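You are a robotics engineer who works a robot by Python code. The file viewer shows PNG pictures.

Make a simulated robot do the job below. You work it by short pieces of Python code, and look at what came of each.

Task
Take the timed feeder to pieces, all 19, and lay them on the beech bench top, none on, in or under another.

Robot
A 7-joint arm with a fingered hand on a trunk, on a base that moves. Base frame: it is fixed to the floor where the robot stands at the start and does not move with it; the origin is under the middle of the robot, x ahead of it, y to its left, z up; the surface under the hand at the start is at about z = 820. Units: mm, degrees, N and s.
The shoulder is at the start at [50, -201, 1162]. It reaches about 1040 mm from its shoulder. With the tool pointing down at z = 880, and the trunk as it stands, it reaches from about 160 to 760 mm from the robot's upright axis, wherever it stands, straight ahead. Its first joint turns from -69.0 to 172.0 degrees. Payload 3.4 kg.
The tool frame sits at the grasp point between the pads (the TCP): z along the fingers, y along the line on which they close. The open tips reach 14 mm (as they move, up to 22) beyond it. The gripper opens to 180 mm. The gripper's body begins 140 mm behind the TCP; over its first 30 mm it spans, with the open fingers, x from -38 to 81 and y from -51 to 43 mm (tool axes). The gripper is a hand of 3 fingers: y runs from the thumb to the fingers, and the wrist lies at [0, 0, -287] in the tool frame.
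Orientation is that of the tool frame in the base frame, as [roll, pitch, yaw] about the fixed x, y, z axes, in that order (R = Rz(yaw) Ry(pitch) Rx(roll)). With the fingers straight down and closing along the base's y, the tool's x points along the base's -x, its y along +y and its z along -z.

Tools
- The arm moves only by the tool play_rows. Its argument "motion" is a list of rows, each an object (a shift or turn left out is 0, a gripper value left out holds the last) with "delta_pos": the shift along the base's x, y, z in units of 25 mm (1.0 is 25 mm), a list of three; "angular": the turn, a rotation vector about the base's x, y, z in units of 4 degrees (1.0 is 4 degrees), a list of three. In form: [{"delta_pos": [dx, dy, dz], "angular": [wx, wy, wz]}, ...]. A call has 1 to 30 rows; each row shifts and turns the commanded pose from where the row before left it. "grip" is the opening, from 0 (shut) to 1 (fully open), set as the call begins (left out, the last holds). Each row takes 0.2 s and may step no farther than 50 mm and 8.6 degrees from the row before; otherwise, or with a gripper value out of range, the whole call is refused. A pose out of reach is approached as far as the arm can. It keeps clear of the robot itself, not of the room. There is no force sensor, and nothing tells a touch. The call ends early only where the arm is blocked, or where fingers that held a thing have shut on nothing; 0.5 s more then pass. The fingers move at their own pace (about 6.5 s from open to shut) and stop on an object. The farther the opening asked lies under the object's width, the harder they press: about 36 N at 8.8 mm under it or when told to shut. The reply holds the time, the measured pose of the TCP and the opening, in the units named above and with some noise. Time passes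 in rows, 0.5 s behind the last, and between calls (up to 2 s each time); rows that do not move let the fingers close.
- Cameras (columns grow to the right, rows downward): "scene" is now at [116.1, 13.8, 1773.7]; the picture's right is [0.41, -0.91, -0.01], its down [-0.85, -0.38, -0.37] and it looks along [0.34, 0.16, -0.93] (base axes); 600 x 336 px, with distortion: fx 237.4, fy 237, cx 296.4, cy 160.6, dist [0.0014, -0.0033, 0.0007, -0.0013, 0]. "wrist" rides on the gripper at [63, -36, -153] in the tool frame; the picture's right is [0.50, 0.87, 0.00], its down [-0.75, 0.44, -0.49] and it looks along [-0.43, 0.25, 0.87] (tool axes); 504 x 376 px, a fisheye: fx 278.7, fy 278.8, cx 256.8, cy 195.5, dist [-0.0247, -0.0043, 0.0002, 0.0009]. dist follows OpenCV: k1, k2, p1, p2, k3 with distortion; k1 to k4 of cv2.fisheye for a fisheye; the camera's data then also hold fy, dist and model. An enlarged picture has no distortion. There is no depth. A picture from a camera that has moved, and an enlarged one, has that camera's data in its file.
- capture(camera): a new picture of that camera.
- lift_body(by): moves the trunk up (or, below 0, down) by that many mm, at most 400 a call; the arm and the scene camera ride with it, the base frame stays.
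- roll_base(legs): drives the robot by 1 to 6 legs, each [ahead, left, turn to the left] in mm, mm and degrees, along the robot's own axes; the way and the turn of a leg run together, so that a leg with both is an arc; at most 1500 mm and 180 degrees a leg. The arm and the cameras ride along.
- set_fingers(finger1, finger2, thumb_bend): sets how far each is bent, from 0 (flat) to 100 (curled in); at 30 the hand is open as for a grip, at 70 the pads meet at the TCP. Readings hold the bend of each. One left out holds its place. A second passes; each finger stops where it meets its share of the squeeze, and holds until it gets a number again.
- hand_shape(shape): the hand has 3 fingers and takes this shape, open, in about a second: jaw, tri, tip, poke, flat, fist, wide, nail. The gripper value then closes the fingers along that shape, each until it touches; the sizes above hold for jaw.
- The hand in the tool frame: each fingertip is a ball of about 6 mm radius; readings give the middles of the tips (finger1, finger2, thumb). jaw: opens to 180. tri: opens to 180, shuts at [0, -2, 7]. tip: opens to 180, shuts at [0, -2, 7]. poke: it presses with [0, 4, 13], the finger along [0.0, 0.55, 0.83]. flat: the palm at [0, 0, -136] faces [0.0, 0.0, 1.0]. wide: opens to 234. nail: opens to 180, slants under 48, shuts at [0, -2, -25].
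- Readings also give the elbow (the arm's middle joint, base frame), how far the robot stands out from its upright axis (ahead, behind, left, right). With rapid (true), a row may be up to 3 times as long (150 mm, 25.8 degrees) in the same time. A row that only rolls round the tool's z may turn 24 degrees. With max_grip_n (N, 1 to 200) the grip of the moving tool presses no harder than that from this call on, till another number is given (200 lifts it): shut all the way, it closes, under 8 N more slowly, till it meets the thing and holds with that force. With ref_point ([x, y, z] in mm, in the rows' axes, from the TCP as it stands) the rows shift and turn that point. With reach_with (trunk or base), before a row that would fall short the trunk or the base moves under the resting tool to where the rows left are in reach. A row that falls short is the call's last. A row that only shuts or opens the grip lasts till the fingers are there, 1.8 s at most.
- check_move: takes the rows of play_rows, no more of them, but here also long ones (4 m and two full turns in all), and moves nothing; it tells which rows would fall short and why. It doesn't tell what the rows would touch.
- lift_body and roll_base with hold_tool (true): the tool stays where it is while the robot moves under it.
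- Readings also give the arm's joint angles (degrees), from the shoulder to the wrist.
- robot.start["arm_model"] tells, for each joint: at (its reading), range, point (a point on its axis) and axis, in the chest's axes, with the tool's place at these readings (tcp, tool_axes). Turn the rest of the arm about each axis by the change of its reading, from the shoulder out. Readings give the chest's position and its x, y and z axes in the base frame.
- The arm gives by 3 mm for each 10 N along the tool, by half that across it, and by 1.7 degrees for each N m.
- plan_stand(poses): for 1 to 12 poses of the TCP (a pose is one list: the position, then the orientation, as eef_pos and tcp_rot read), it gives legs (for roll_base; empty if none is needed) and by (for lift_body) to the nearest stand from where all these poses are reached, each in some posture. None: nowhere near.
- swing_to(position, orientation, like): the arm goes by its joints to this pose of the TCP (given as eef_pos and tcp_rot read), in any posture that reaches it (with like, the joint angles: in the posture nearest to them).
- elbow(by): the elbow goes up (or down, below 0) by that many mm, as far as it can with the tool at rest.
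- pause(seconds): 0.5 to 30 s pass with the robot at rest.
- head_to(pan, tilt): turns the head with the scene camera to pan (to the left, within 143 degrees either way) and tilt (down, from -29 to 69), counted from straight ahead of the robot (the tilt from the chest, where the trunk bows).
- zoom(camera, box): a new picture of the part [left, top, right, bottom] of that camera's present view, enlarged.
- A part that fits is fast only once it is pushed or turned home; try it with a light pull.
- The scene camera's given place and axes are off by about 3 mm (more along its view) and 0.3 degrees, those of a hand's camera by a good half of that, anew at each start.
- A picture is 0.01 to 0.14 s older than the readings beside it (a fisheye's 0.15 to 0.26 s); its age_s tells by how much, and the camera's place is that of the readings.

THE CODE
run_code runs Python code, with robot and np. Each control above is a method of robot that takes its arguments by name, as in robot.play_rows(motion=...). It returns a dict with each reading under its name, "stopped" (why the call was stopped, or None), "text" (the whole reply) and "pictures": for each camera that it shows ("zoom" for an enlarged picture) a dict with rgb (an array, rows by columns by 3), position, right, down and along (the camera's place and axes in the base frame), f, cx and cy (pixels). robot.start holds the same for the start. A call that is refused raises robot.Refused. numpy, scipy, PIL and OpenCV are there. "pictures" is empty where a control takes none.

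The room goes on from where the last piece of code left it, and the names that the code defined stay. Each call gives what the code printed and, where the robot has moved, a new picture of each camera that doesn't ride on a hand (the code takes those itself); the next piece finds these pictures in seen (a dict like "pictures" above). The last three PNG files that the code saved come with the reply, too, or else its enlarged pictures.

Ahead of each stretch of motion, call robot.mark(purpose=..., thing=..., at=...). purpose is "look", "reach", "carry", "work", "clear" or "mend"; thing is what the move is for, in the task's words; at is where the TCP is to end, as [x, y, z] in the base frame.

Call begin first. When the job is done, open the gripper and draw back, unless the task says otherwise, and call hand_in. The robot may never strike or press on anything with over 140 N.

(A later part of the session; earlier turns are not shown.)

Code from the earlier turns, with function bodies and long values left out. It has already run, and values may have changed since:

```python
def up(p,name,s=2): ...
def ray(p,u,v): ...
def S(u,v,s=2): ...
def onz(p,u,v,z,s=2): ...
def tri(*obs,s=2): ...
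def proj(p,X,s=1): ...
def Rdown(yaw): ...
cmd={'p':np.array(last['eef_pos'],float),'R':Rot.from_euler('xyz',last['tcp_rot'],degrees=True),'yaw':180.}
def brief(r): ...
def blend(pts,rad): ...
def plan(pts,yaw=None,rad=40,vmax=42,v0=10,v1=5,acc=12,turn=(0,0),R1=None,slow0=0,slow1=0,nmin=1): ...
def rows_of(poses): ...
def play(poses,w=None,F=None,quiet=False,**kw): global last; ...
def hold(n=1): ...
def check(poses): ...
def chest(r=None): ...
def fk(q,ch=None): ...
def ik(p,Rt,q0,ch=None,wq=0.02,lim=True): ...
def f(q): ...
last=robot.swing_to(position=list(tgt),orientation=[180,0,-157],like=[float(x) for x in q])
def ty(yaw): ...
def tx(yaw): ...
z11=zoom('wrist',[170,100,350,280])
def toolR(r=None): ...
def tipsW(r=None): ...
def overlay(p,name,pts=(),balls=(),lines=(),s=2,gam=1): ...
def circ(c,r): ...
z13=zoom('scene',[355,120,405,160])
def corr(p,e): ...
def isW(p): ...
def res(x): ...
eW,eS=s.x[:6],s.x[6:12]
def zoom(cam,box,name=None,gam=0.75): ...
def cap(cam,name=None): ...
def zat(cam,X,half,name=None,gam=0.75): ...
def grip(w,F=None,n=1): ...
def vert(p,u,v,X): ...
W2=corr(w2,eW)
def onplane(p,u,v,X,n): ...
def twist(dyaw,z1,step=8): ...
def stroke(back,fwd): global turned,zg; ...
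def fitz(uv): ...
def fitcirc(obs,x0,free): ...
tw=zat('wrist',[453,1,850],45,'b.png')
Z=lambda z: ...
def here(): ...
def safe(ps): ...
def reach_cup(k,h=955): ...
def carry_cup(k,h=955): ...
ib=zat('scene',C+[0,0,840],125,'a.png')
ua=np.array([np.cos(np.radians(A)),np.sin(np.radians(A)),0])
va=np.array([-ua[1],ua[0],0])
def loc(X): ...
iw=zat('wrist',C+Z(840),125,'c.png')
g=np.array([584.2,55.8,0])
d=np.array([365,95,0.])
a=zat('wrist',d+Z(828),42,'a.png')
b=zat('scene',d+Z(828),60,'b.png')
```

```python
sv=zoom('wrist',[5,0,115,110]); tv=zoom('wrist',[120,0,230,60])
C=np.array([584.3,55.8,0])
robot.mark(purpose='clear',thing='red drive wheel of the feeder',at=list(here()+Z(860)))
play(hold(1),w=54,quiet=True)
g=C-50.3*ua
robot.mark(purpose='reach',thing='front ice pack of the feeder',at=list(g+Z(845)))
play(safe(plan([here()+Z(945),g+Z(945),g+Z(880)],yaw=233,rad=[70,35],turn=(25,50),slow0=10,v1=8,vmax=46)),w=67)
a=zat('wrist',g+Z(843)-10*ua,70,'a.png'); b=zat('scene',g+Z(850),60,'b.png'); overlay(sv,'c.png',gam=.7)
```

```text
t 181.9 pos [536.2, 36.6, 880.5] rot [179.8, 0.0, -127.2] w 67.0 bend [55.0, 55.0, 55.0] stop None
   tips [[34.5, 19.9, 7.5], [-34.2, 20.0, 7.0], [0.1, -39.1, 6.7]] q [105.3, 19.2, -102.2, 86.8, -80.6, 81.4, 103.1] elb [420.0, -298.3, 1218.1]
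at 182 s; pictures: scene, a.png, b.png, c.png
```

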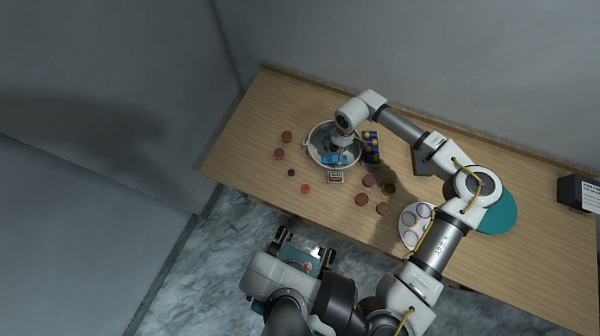

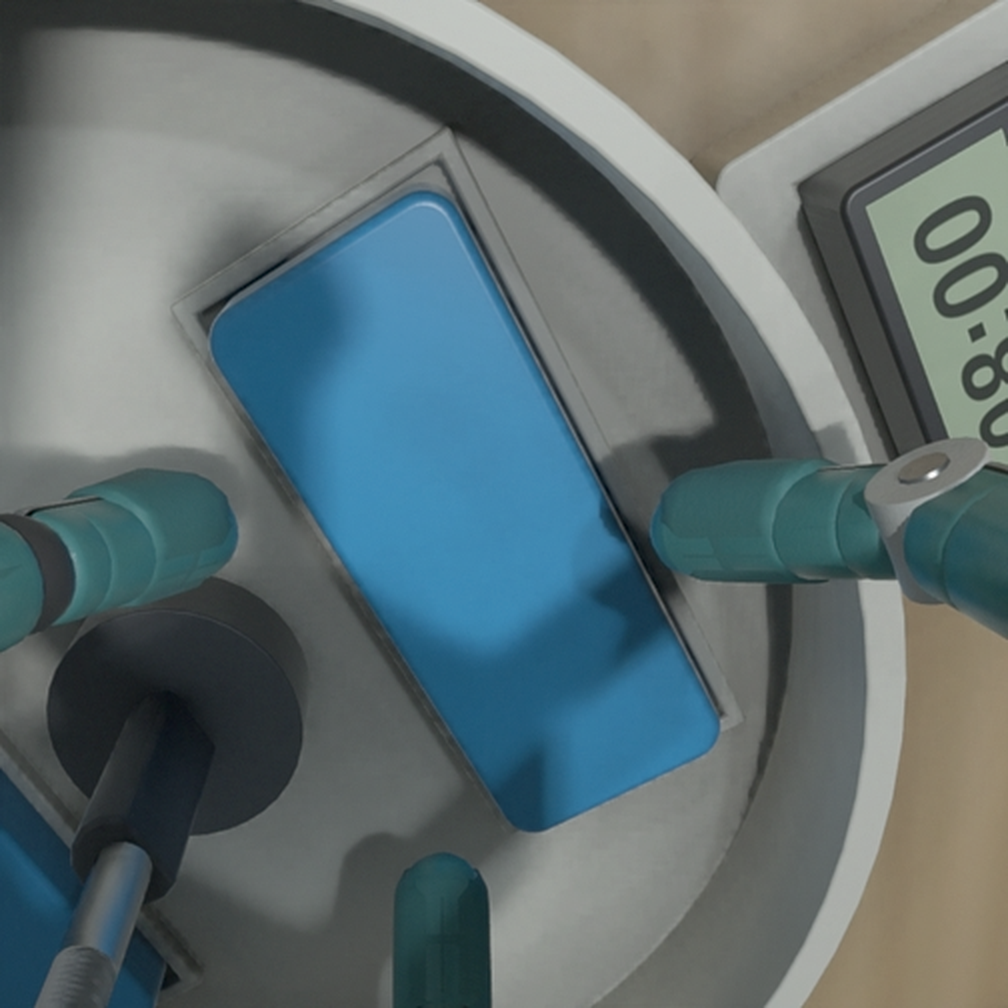

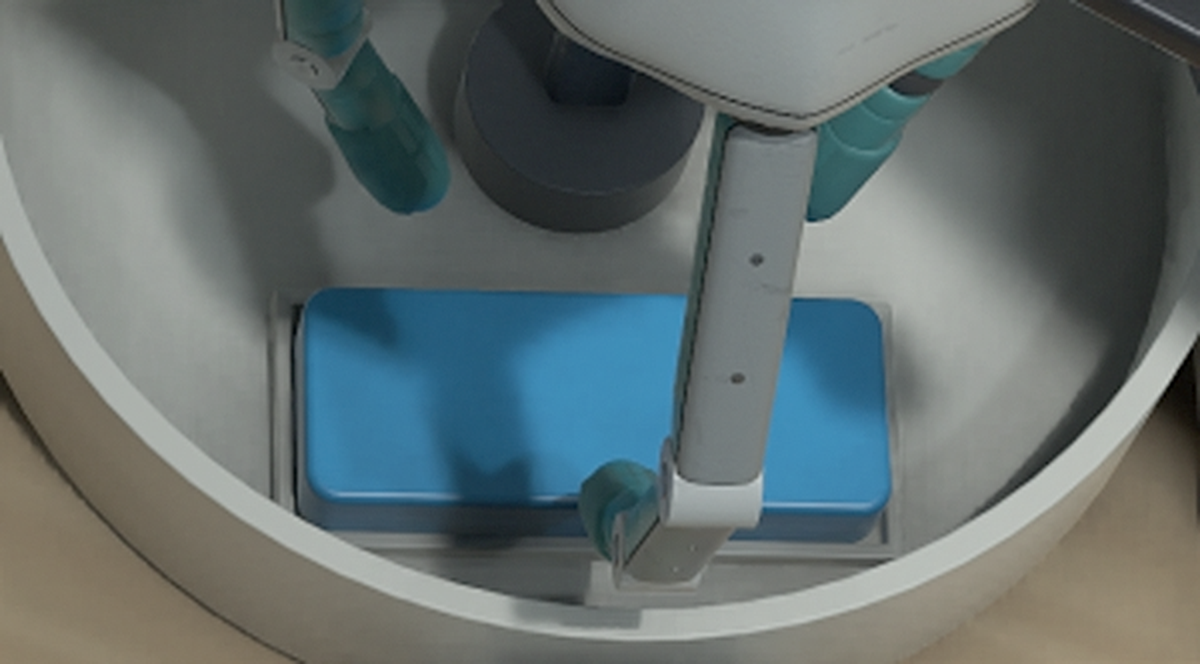

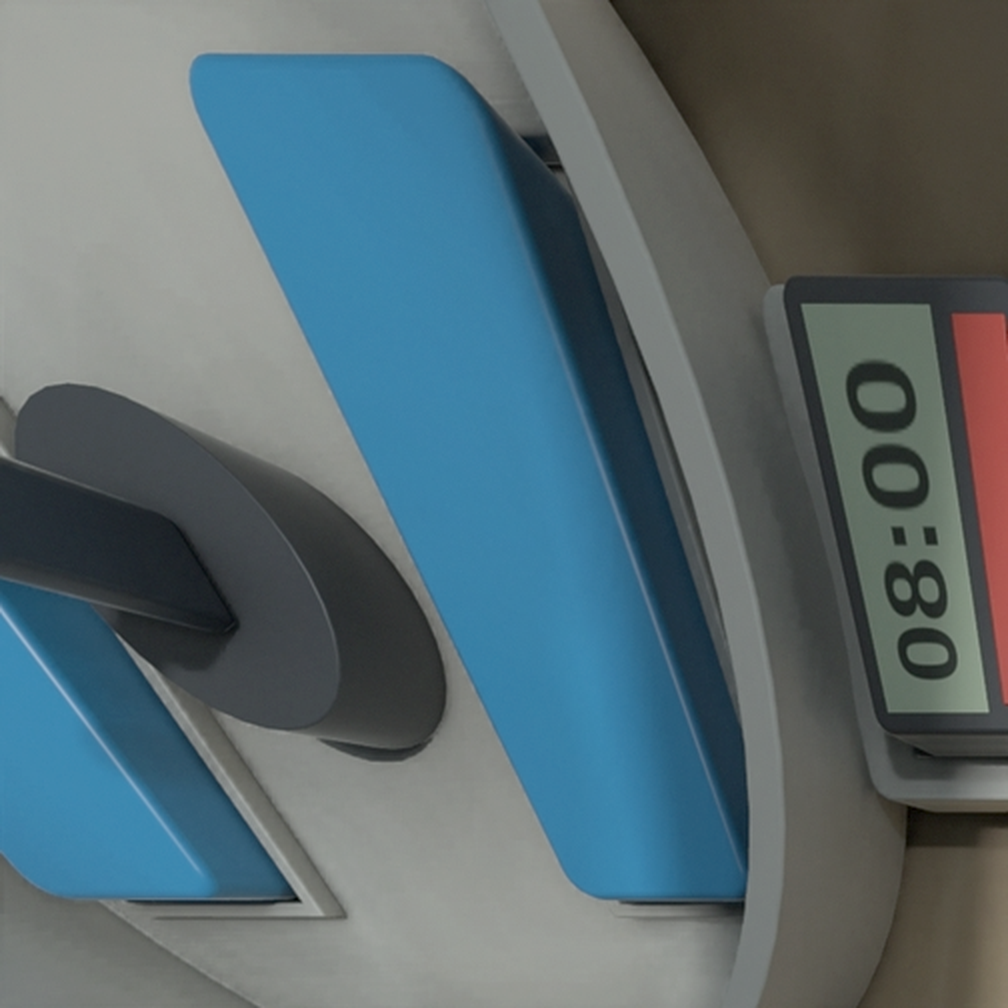

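```python
for z in (840,842,844,846):
    print(z,'inner edge',loc(onz(sv,400,540,z))[0].round(1),loc(onz(a,350,580,z))[0].round(1),loc(onz(iw,600,620,z))[0].round(1),'far end',loc(onz(sv,320,54,z))[1].round(1),loc(onz(a,310,250,z))[1].round(1),'outer',loc(onz(a,560,415,z))[0].round(1),'end2',loc(onz(a,630,792,z))[1].round(1))
X,e=tri((sv,327,916),(a,184,997),(ib,446,246));print('rim',loc(X),e)
for n,o in dict(BR=[(sv,801,304),(a,862,207),(tw,399,376)],FR=[(sv,930,305),(a,1003,130),(tw,597,376)],BL=[(sv,888,712),(tw,323,778)],FL=[(sv,988,713),(tw,505,778)]).items():
    X,e=tri(*o);print('lcd',n,loc(X),e)
for uv in [(372,360),(292,790),(630,785),(500,350),(450,797),(715,430)]: print(loc(onz(tw,*uv,856.5)))
X,e=tri((a,795,184),(tw,315,269)); print('socket',loc(X),e)
overlay(tv,'a.png',gam=.7)
```

```text
840 inner edge -40.0 -38.4 -40.4 far end -50.8 -52.4 outer -80.5 end2 53.1
842 inner edge -42.0 -38.9 -39.9 far end -49.4 -52.5 outer -80.6 end2 51.9
844 inner edge -44.0 -39.4 -39.5 far end -48.1 -52.6 outer -80.6 end2 50.7
846 inner edge -46.0 -39.9 -39.1 far end -46.7 -52.7 outer -80.7 end2 49.5
rim [ 41.6  57.  827. ] [2.0, 2.9, 1.5]
lcd BR [-128.7  -20.2  857.9] [0.9, 2.6, 2.3]
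lcd FR [-147.1  -20.   858.1] [0.7, 2.4, 2.1]
lcd BL [-129.9   24.8  860.4] [1.0, 1.0]
lcd FL [-147.8   24.8  860.9] [0.6, 0.6]
[-127.9  -18.9  856.5]
[-127.9   29.6  856.5]
[-162.4   29.   856.5]
[-139.7  -19.9  856.5]
[-144.2   30.5  856.5]
[-161.8  -11.5  856.5]
socket [-120.1  -29.2  859.1] [0.1, 0.1]
at 182 s; pictures: a.png
```

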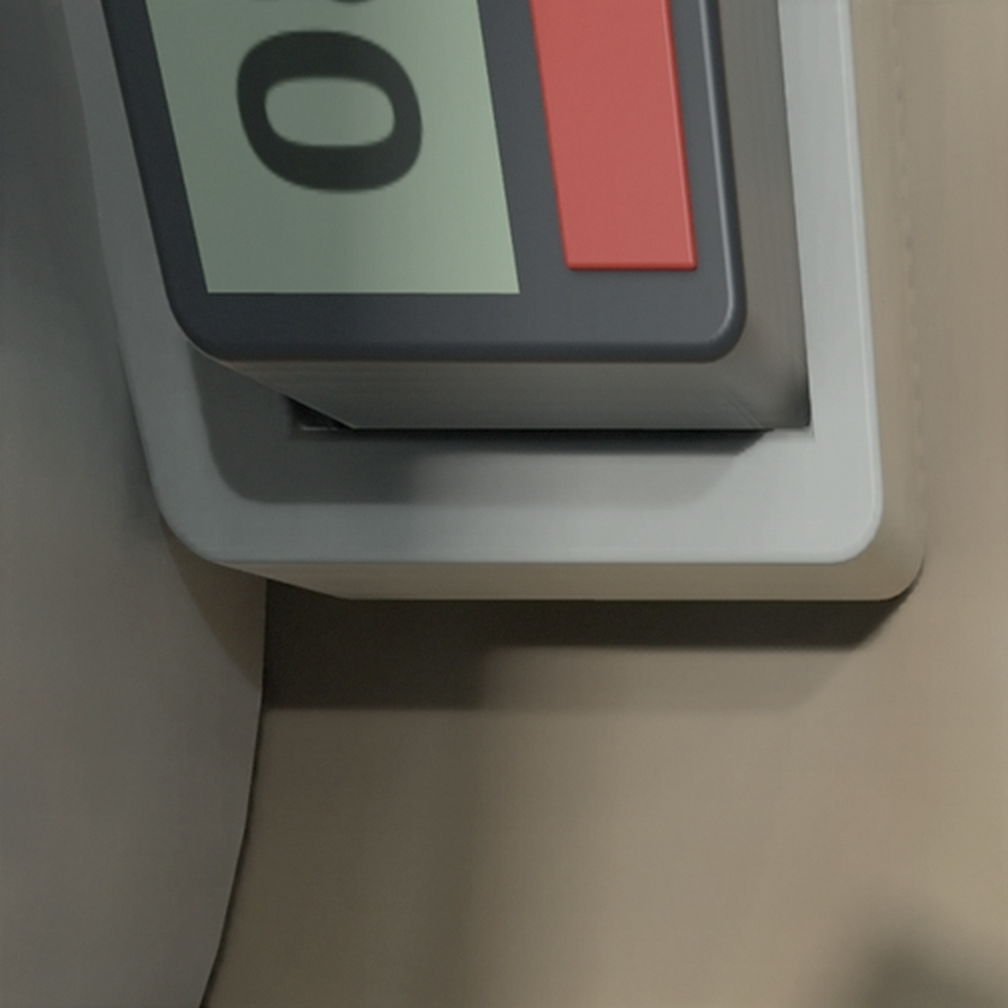

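```python
play(plan([g+Z(842)],v1=5,vmax=16))
grip(0,F=14)
a=zat('wrist',g+Z(843)-10*ua,70,'a.png'); b=zat('scene',g+Z(850),60,'b.png')
```

```text
t 183.1 pos [536.4, 37.5, 849.6] rot [179.1, -0.8, -127.0] w 65.7 bend [57.0, 55.0, 55.0] stop None
   tips [[31.5, 17.3, 5.1], [-34.2, 20.0, 7.0], [0.1, -39.1, 6.7]] q [102.5, 18.4, -103.3, 85.1, -81.7, 80.1, 102.2] elb [420.4, -294.6, 1198.3]
t 185.4 pos [537.2, 35.8, 849.2] rot [179.1, -0.8, -126.9] w 47.5 bend [57.0, 67.0, 59.0] stop None
   tips [[31.2, 16.8, 6.7], [-15.8, 1.0, 4.1], [0.5, -26.0, 5.4]] q [102.5, 18.4, -103.3, 85.1, -81.8, 80.1, 102.0] elb [420.4, -294.6, 1198.3]
at 185 s; pictures: scene, a.png, b.png
```

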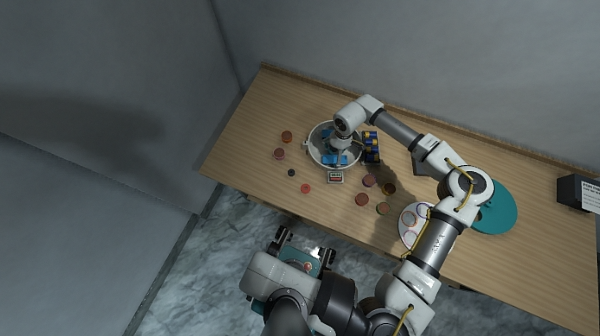

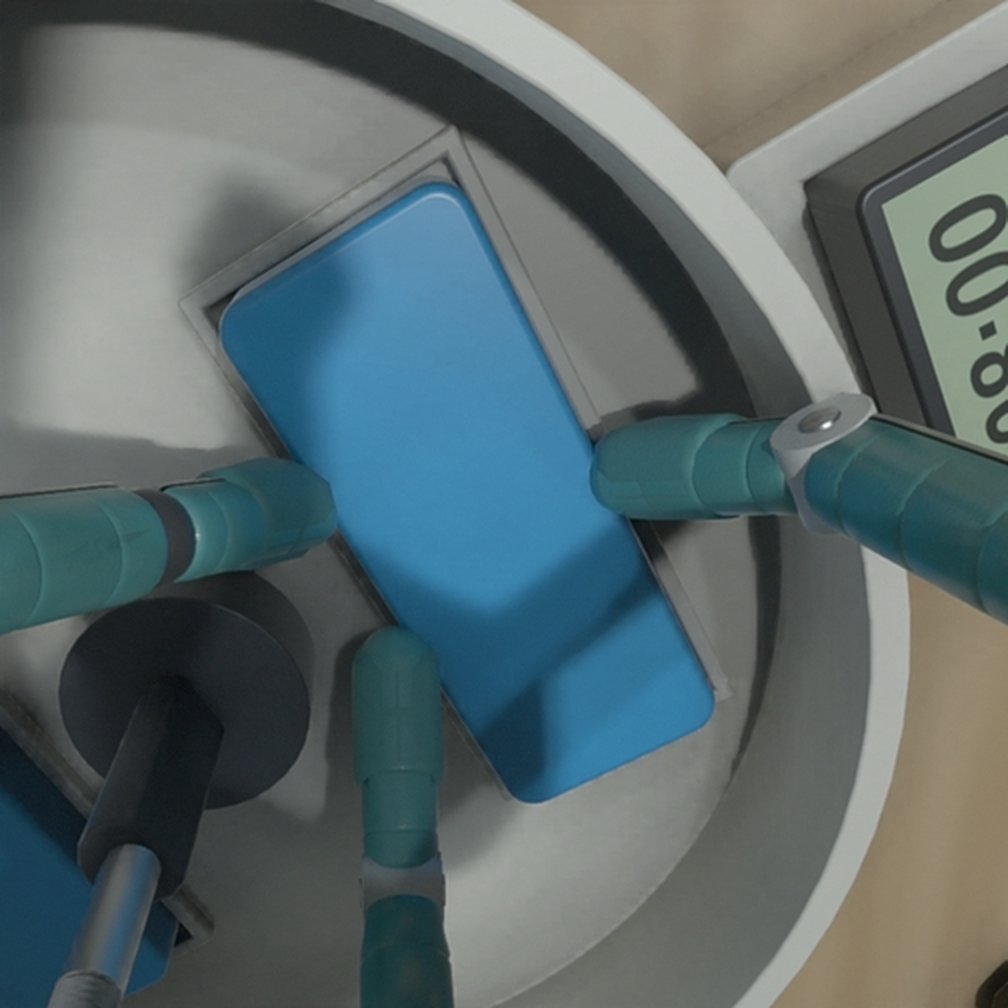

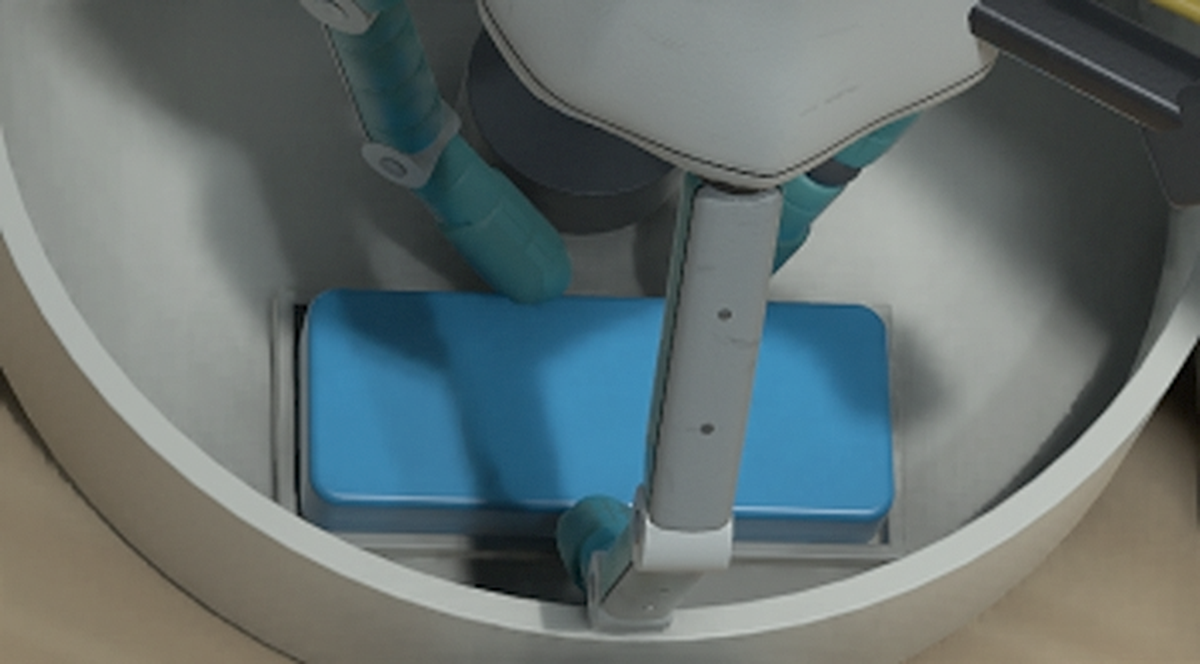

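```python
R=toolR();P0=np.array(last['eef_pos'])
f1=R@np.array([.866,.5,0]); n1=R@np.array([.5,-.866,0])
for nm,uv,off in [('ball',(632,472),0),('disc',(820,420),7.5),('disc out',(875,405),7.5),('pad top',(720,465),0)]:
    X=onplane(a,*uv,P0+off*n1,n1); print(nm,round((X-P0)@f1,1),loc(X))
print('wall',fitcirc([(a,728,175),(a,908,620),(a,520,5),(a,800,1000)],[584,56,866,115],[0,1]))
k=zat('scene',C-100*ua+Z(865),22,'a.png'); k2_=zat('wrist',C-100*ua+Z(860),28,'b.png')
```

```text
ball 35.8 [-87.   -0.2 845.2]
disc 58.0 [-108.6   -8.   878.6]
disc out 63.5 [-114.    -8.   882.2]
pad top 47.0 [-98.   -0.3 859.1]
wall (array([579. ,  58.6, 866. , 115. ]), np.float64(2.54))
at 185 s; pictures: a.png, b.png
```

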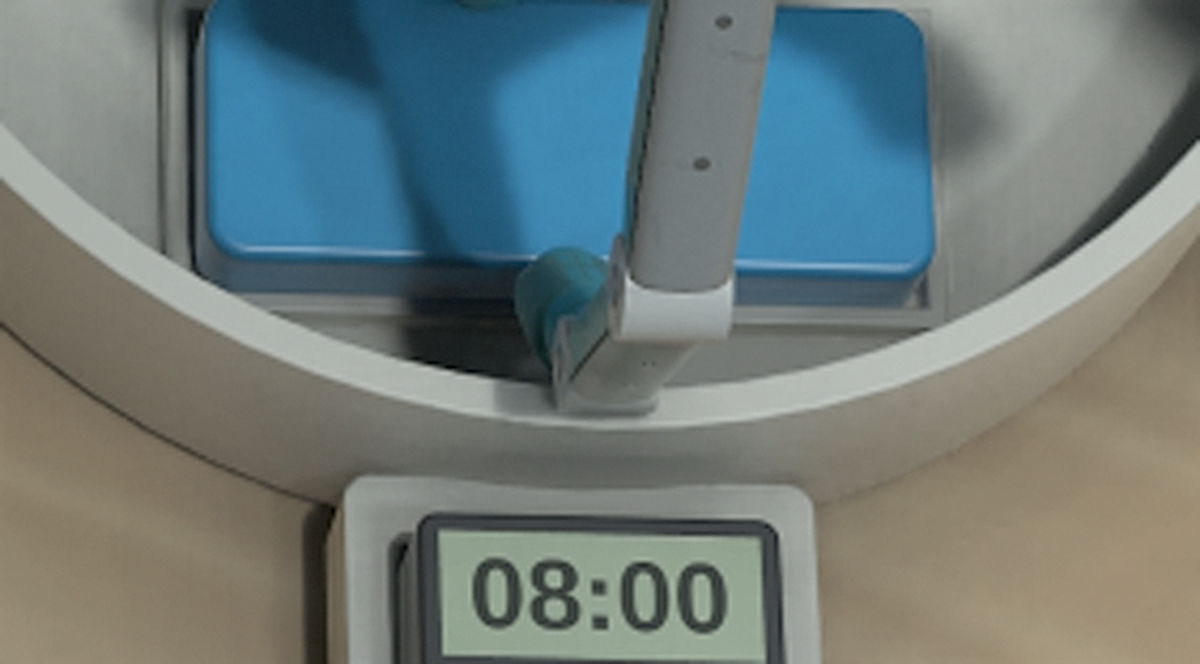

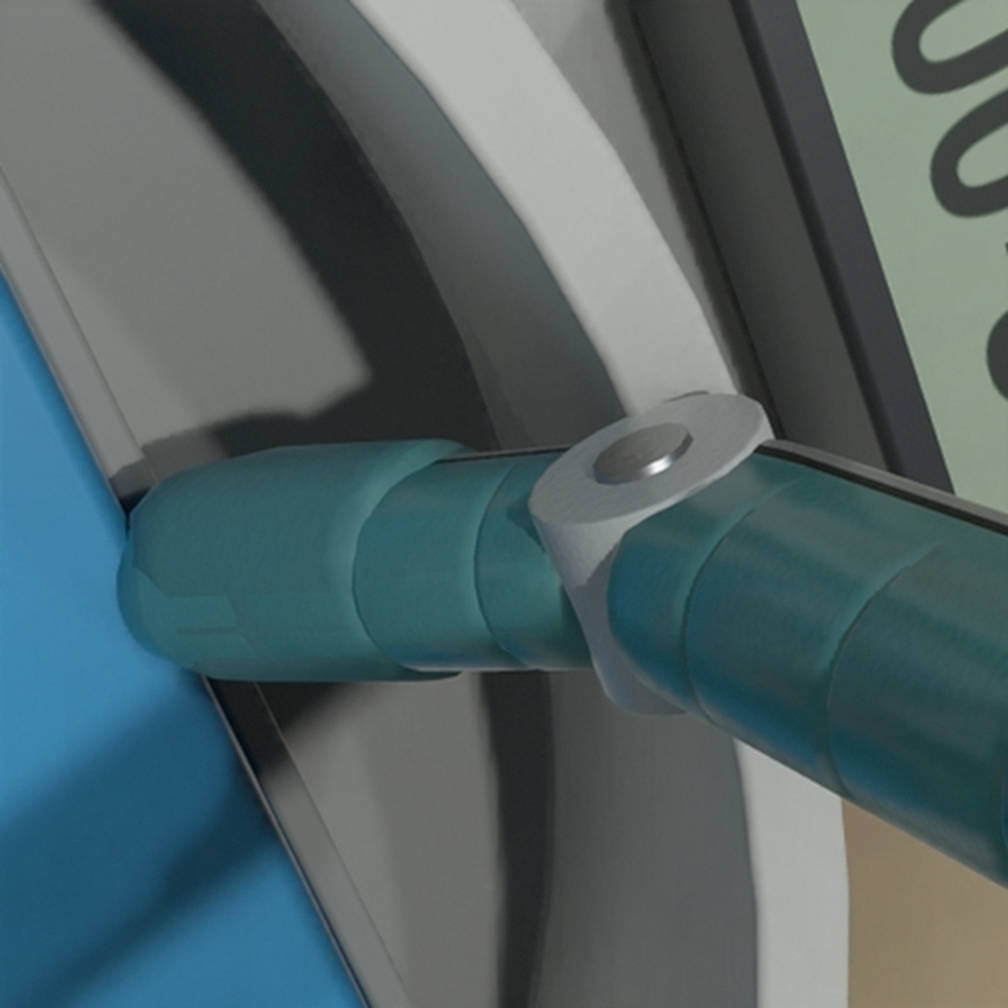

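```python
Z11=corr(z11,eW);Z13=corr(z13,eS);P0=np.array([640.8,-83.4,925.1])
def tl(X,P0=P0,y=202.7): return np.array([(X-P0)@tx(y),(X-P0)@ty(y),(X-P0)[2]])
for n,o in dict(tball=[(Z11,329,313),(Z13,597,332)],tring=[(Z11,143,350),(Z13,716,263)],tmid=[(W2,228,328),(Z13,897,193)],f2ball=[(Z11,503,574),(Z13,436,246)],f2disc=[(Z11,562,872),(Z13,392,117)],f1ball=[(Z11,685,306),(Z13,452,405)],f1disc=[(Z11,928,237),(Z13,468,452)],f1mid=[(W2,807,335),(Z13,518,396)]).items():
    X,e=tri(*o); t=tl(X); print(n,t,np.hypot(*t[:2]).round(1),e)
# thumb at r=34 (picture iw), axis points on its plane
P1=iw['position']-63*tx(263)+36*ty(263)-Z(153)-np.array([iw['right'],iw['down'],iw['along']]).T@eW[:3]
for uv in [(398,548),(327,567)]: print(tl(onplane(iw,*uv,P1,tx(263)),P1,263))
n1=.5*tx(263)-.866*ty(263)
for uv in [(605,548),(712,552)]:
    t=tl(onplane(iw,*uv,P1,n1),P1,263); print(np.hypot(*t[:2]).round(1),t[2].round(1))
cw=cap('wrist','a.png')
```

```text
tball [  0.2 -23.9  -7.9] 23.9 [0.6, 0.6]
tring [  1.1 -40.3  28. ] 40.3 [0.4, 0.4]
tmid [  2.9 -67.   65.9] 67.1 [0.9, 0.9]
f2ball [-22.1  12.7  -9. ] 25.5 [0.3, 0.3]
f2disc [-39.7  30.5  21.7] 50.1 [0.8, 0.8]
f1ball [21.1 12.6 -8.9] 24.6 [0.1, 0.1]
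f1disc [46.2 19.5 19.3] 50.1 [0.7, 0.7]
f1mid [57.2 24.2 70.7] 62.1 [0.3, 0.3]
[  0.  -35.1  -7.4]
[  0.  -48.2  25.5]
34.1 -8.8
54.9 24.9
at 185 s; pictures: a.png
```

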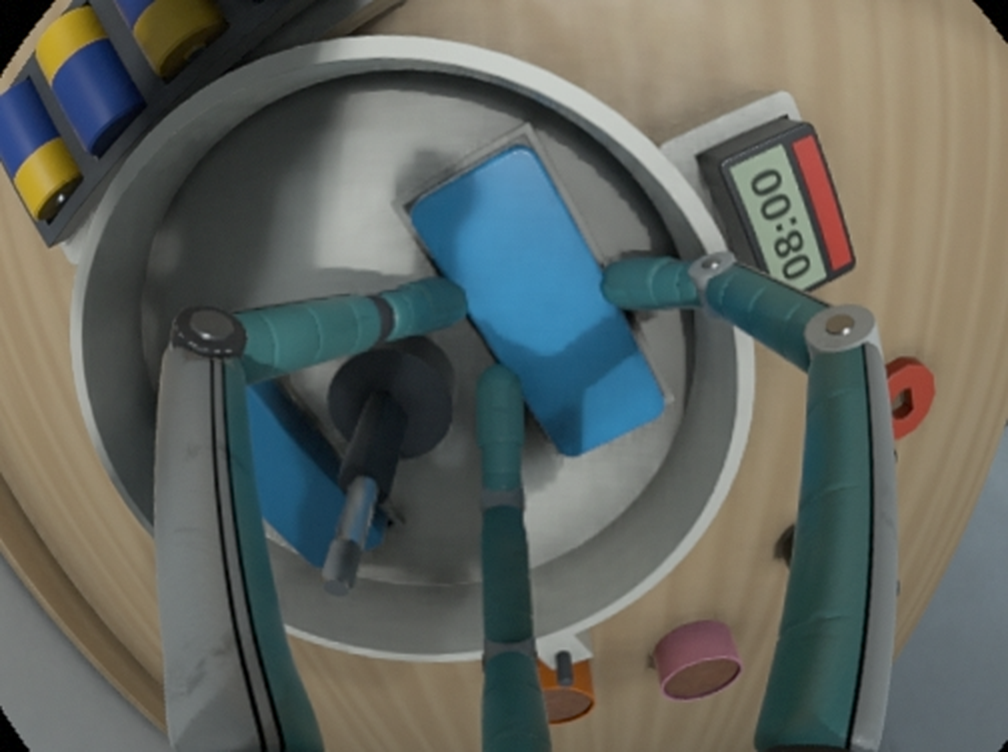

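```python
robot.mark(purpose='mend',thing='front ice pack of the feeder',at=list(g+Z(880)))
p=g+Z(850)
play([(p,cmd['R'],cmd['yaw'])]*2,w=62)
g=C+50.3*ua
robot.mark(purpose='reach',thing='back ice pack of the feeder',at=list(g+Z(843)))
play(safe(plan([here()+Z(955),g+Z(955),g+Z(880)],yaw=293,rad=[18,18],turn=(55,50),slow0=10,v1=8,vmax=40)),w=67)
a=zat('wrist',g+Z(843)+10*ua,70,'a.png'); b=zat('scene',C+Z(850),110,'b.png')
T=tipsW(); print([loc(t) for t in T])
overlay(a,'a.png',lines=[circ([t[0],t[1],842],6.2) for t in T]+[circ(C+Z(866),109),circ(C+Z(866),115)],gam=.7)
```

```text
t 186.5 pos [536.1, 36.7, 852.3] rot [179.7, 0.0, -127.0] w 62.6 bend [57.0, 56.0, 56.0] stop None
   tips [[31.2, 16.8, 6.7], [-33.0, 19.4, 6.3], [-0.2, -37.8, 7.7]] q [103.9, 18.7, -104.4, 86.5, -81.5, 78.8, 103.0] elb [417.9, -293.9, 1206.4]
t 189.9 pos [629.4, 73.1, 880.4] rot [179.8, -0.1, -67.0] w 67.3 bend [55.0, 55.0, 55.0] stop None
   tips [[34.5, 21.0, 6.6], [-33.6, 20.1, 7.0], [0.0, -40.3, 7.6]] q [101.2, 8.2, -98.9, 61.1, -81.6, 85.7, 29.2] elb [438.2, -224.8, 1191.6]
[array([ 27.3, -36.2, 873.9]), array([ 28.1,  31.9, 873.4]), array([ 88.6,  -1.6, 872.7])]
at 190 s; pictures: scene, b.png, a.png
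```

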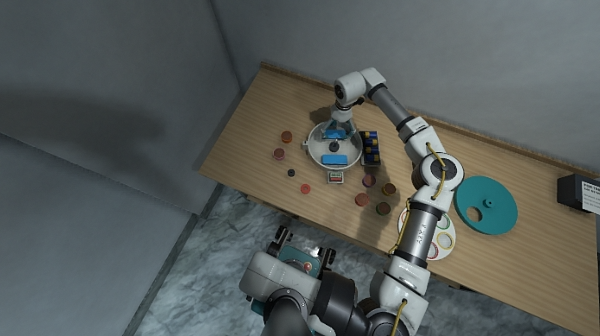

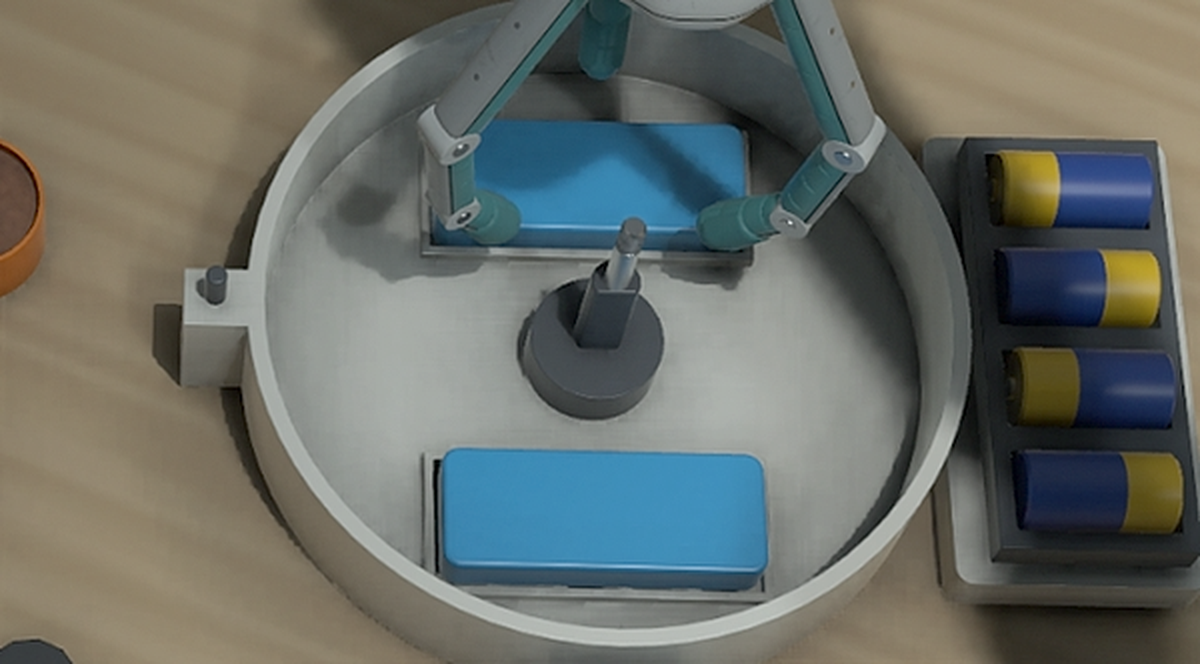

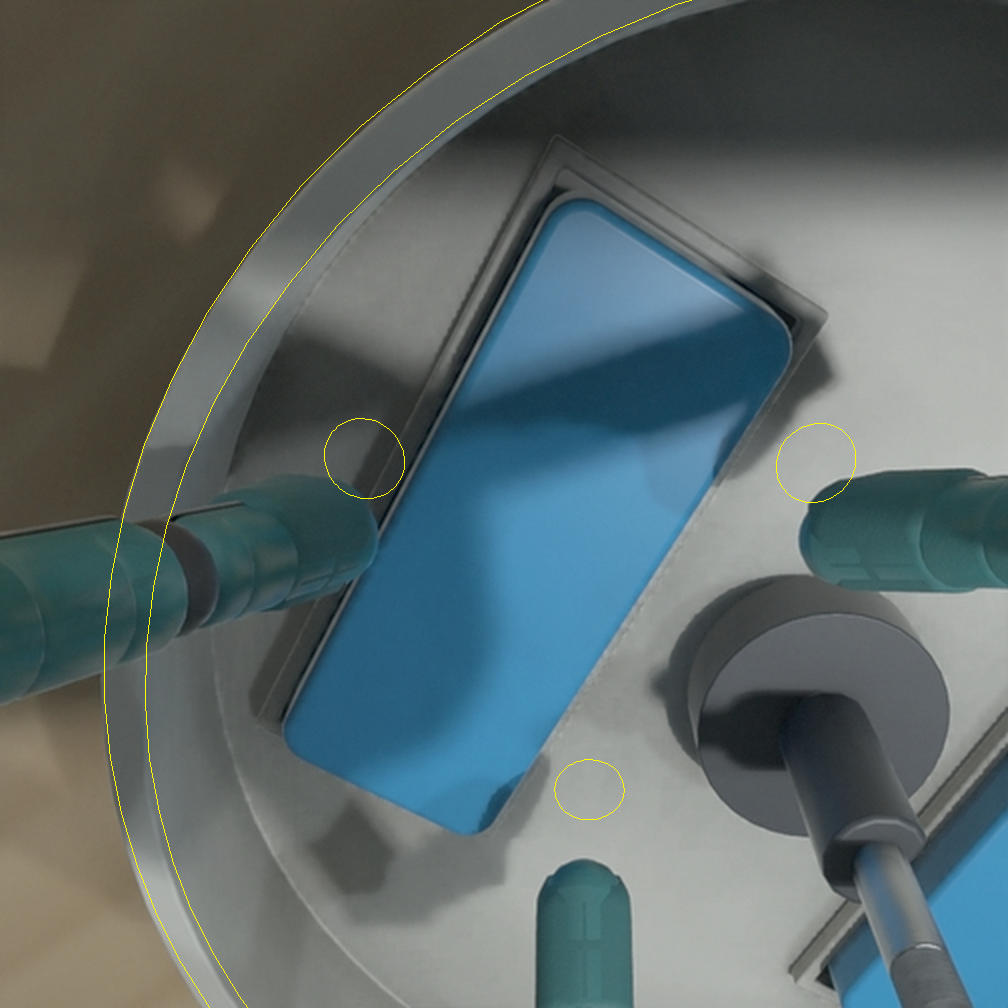

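```python
g=g+0.7*ua+1*va
play(plan([g+Z(842.5)],v1=4,vmax=14,slow1=8))
if last['eef_pos'][2]<846.5: grip(0,F=12)
a=zat('wrist',g+Z(843)+10*ua,70,'a.png'); b=zat('scene',g+Z(850),60,'b.png')
```

```text
t 191.3 pos [630.3, 74.4, 843.0] rot [179.8, -0.1, -67.0] w 67.7 bend [55.0, 55.0, 55.0] stop None
   tips [[34.5, 21.0, 6.6], [-33.6, 20.1, 7.0], [0.0, -40.3, 7.6]] q [98.4, 7.7, -100.0, 60.5, -83.2, 83.0, 29.2] elb [435.3, -219.7, 1172.6]
t 195.0 pos [628.2, 74.9, 843.3] rot [-180.0, 0.0, -67.0] w 50.2 bend [63.0, 63.0, 55.0] stop None
   tips [[16.7, 16.6, 5.4], [-16.6, 15.0, 5.6], [-0.3, -37.3, 5.4]] q [98.5, 7.9, -100.0, 61.0, -83.2, 82.9, 29.4] elb [436.0, -223.5, 1173.1]
at 195 s; pictures: scene, a.png, b.png
```

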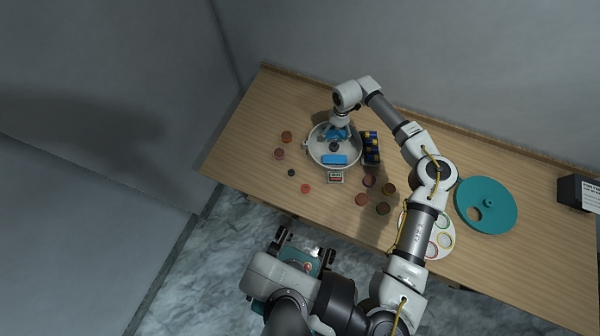

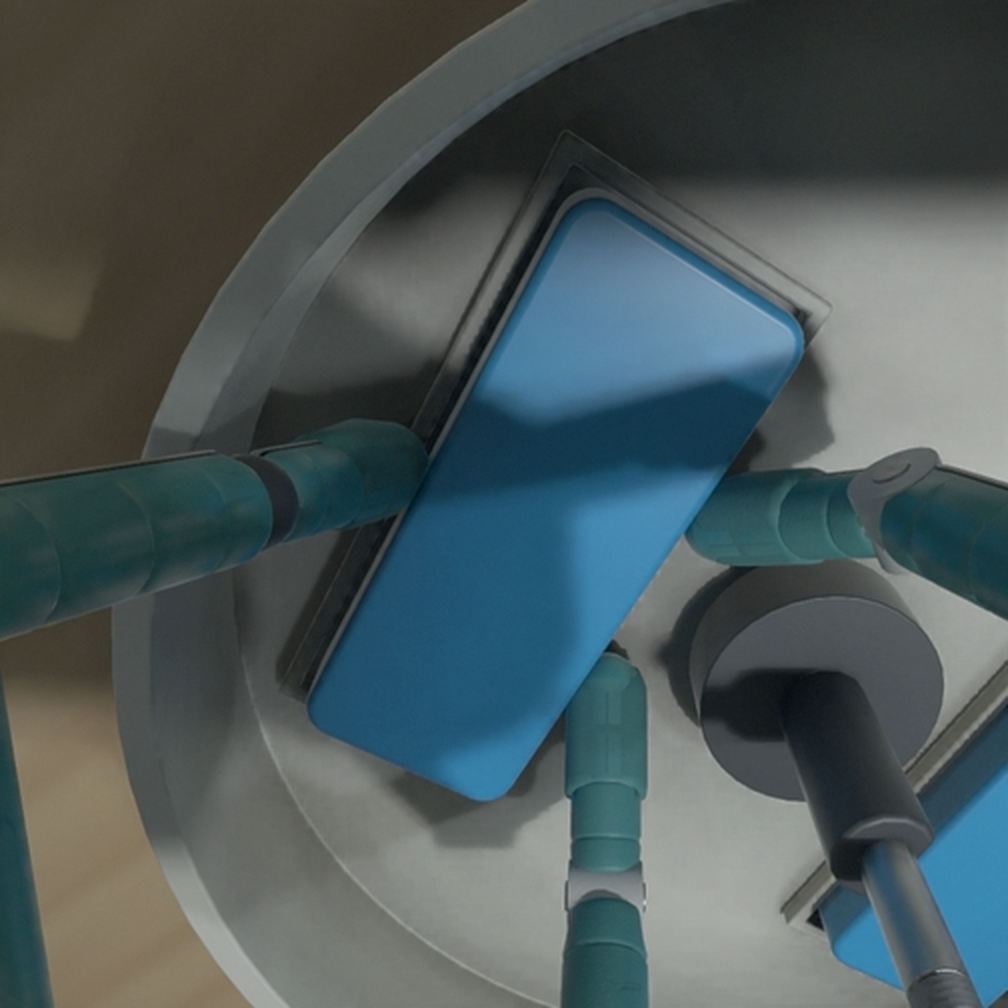

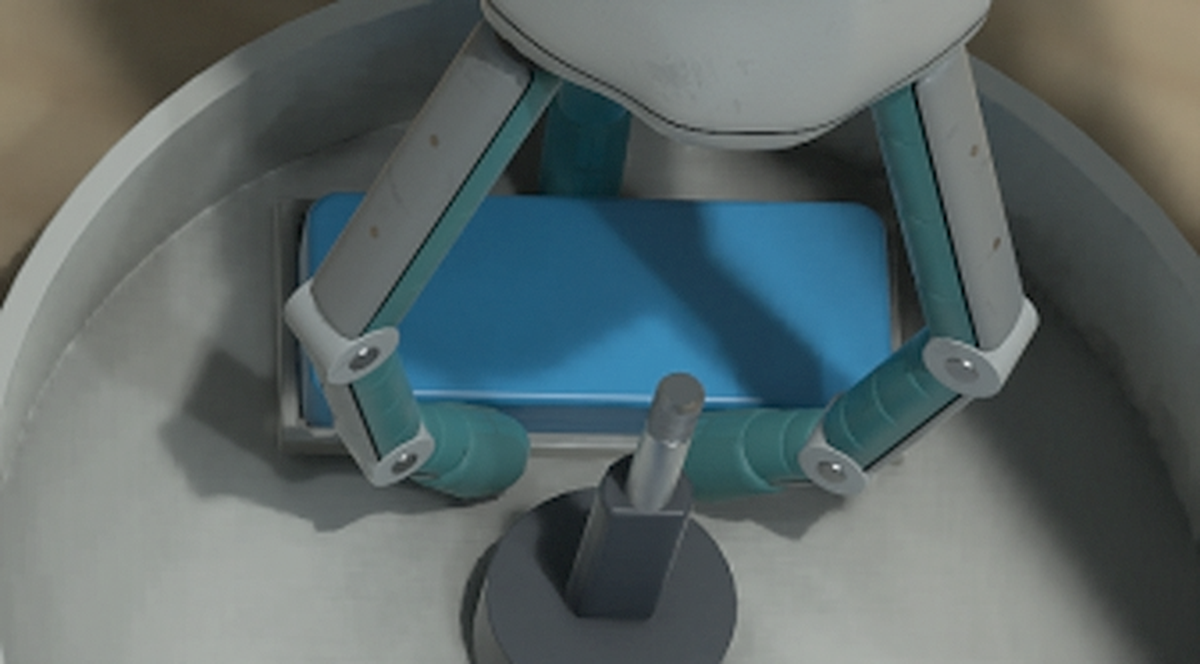

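```python
d=np.array([350,268,0.])
robot.mark(purpose='carry',thing='back ice pack of the feeder',at=list(d+Z(839)))
play(safe(plan([g+Z(975),d+Z(965),d+Z(846)],yaw=383,rad=[26,65],turn=(95,25),v0=6,slow0=10,vmax=34,acc=8,slow1=2,v1=5)))
a=zat('wrist',d+Z(835),70,'a.png'); b=zat('scene',d+Z(835),60,'b.png'); c=cap('wrist','c.png')
```

```text
t 199.9 pos [347.1, 266.9, 845.5] rot [180.0, -0.1, 23.2] w 45.2 bend [67.0, 68.0, 55.0] stop None
   tips [[10.2, 9.5, 4.7], [-9.2, 9.1, 4.6], [0.7, -40.0, 7.2]] q [99.1, -13.6, -97.1, 83.2, -86.1, 82.6, -16.8] elb [416.5, -79.3, 1178.0]
at 200 s; pictures: scene, a.png, b.png, c.png
```

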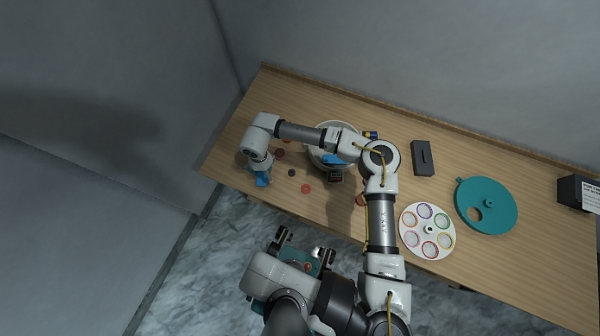

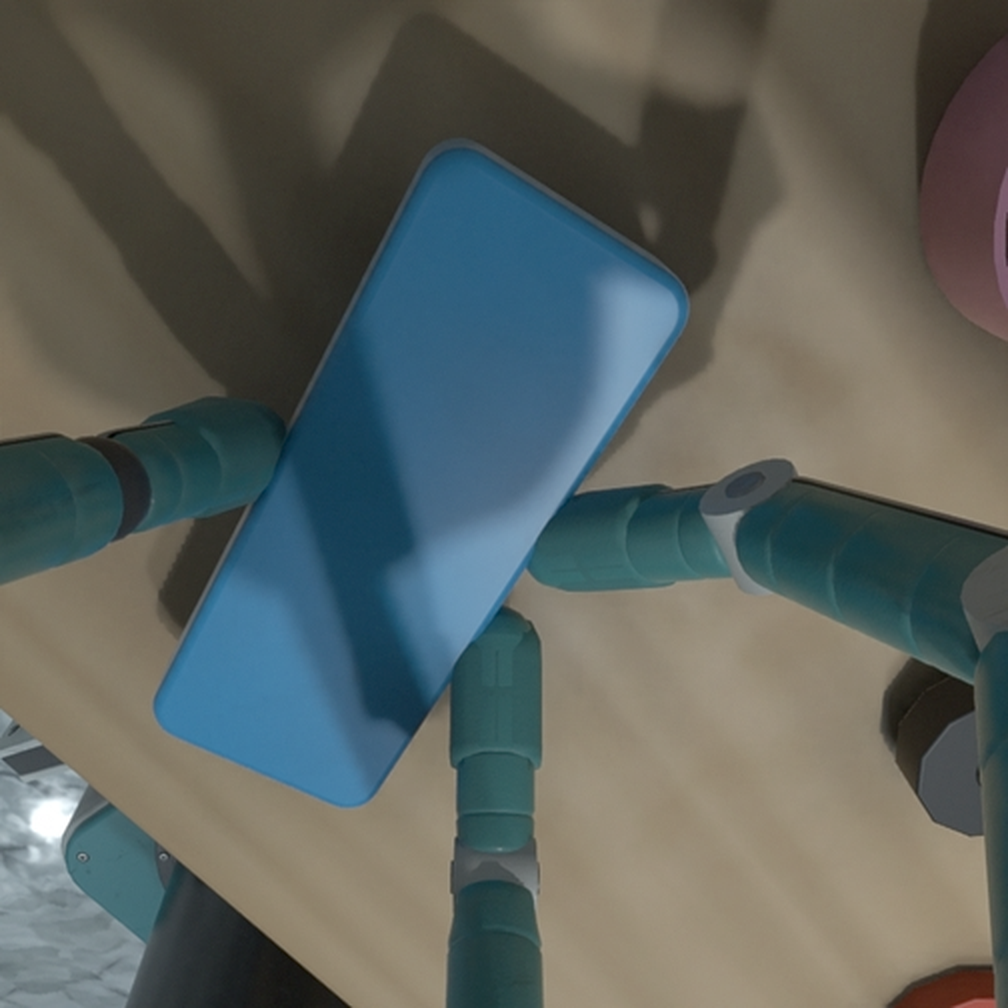

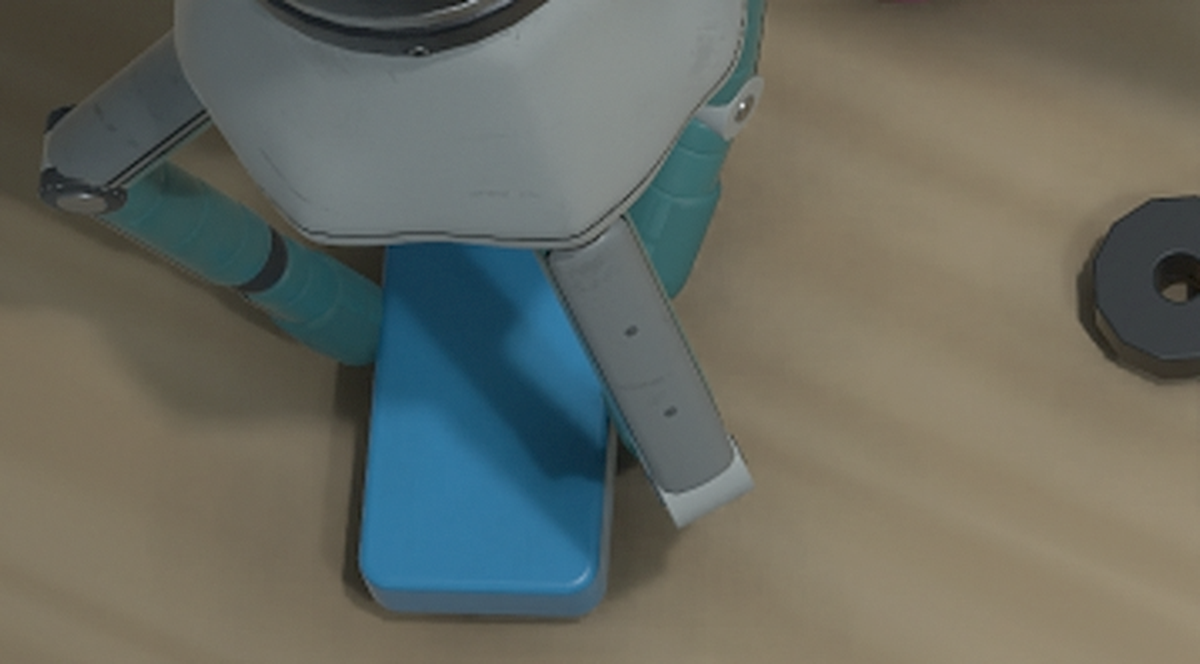

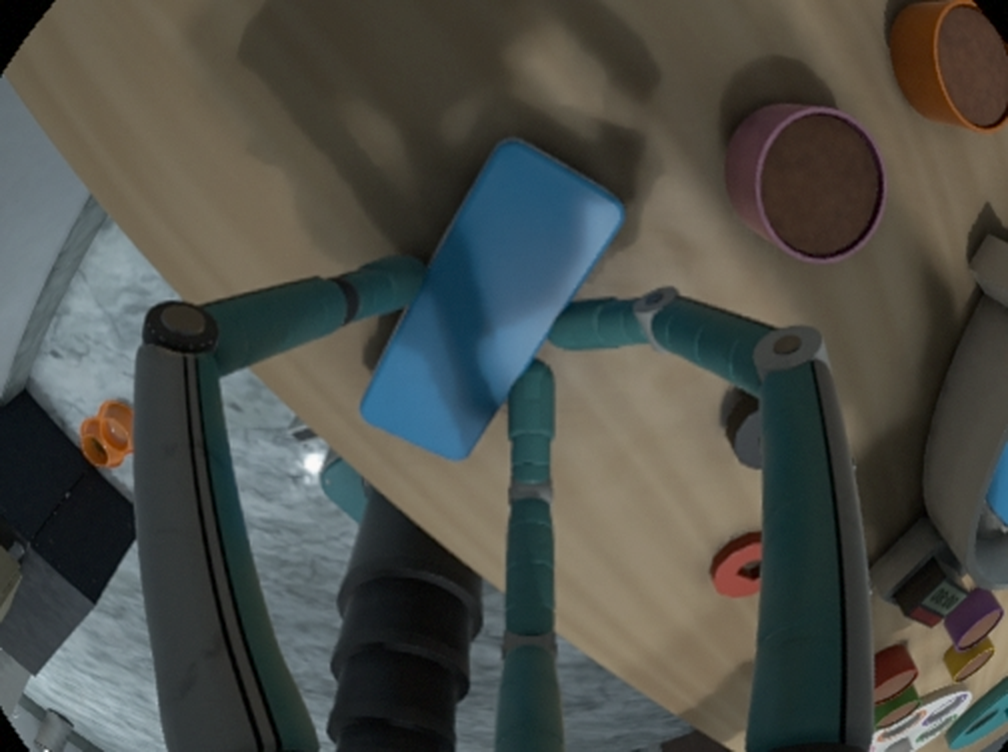

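```python
play(plan([d+Z(837.5)],vmax=3.5,v0=3.5,v1=3))
robot.mark(purpose='clear',thing='back ice pack of the feeder',at=list(d+Z(870)))
play(hold(1),w=77)
g=C-50.5*ua
robot.mark(purpose='reach',thing='front ice pack of the feeder',at=list(g+Z(842.5)))
ps=safe(plan([here()+Z(950),g+Z(950),g+Z(880)],yaw=473,rad=[70,30],turn=(25,55),slow0=10,v1=8,vmax=46))
play(ps[:3],quiet=True); play(ps[3:],w=67)
a=zat('wrist',g+Z(843)-10*ua,70); b=zat('scene',[400,200,830],110,'b.png')
T=tipsW(); print([loc(t) for t in T])
overlay(a,'a.png',lines=[circ([t[0],t[1],842],6.2) for t in T]+[circ(C+Z(866),109),circ(C+Z(866),115)],gam=.7)
```

```text
t 200.9 pos [347.4, 267.0, 839.1] rot [180.0, 0.0, 23.1] w 45.2 bend [67.0, 68.0, 55.0] stop None
   tips [[10.2, 9.5, 4.7], [-9.2, 9.1, 4.6], [0.7, -40.0, 7.2]] q [98.5, -13.8, -97.7, 82.9, -86.6, 82.1, -16.8] elb [416.7, -77.3, 1173.9]
t 202.9 pos [347.2, 267.5, 836.7] rot [180.0, 0.0, 23.1] w 76.3 bend [53.0, 53.0, 53.0] stop None
   tips [[39.3, 22.6, 7.8], [-38.3, 21.8, 8.2], [0.6, -45.5, 7.1]] q [98.4, -13.7, -97.7, 83.0, -86.7, 82.0, -16.8] elb [414.4, -79.8, 1175.7]
t 207.4 pos [535.3, 35.6, 881.2] rot [-179.9, 0.2, 113.1] w 67.9 bend [55.0, 55.0, 55.0] stop None
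   tips [[34.3, 20.0, 6.8], [-33.9, 19.7, 6.8], [0.1, -39.7, 7.3]] q [97.4, 19.8, -90.7, 86.8, -88.9, 90.2, -136.1] elb [421.8, -299.6, 1171.2]
[array([-33.1,  34.8, 874.2]), array([-33.2, -33.4, 874.5]), array([-92.7,   0.4, 874. ])]
at 207 s; pictures: scene, b.png, a.png
```

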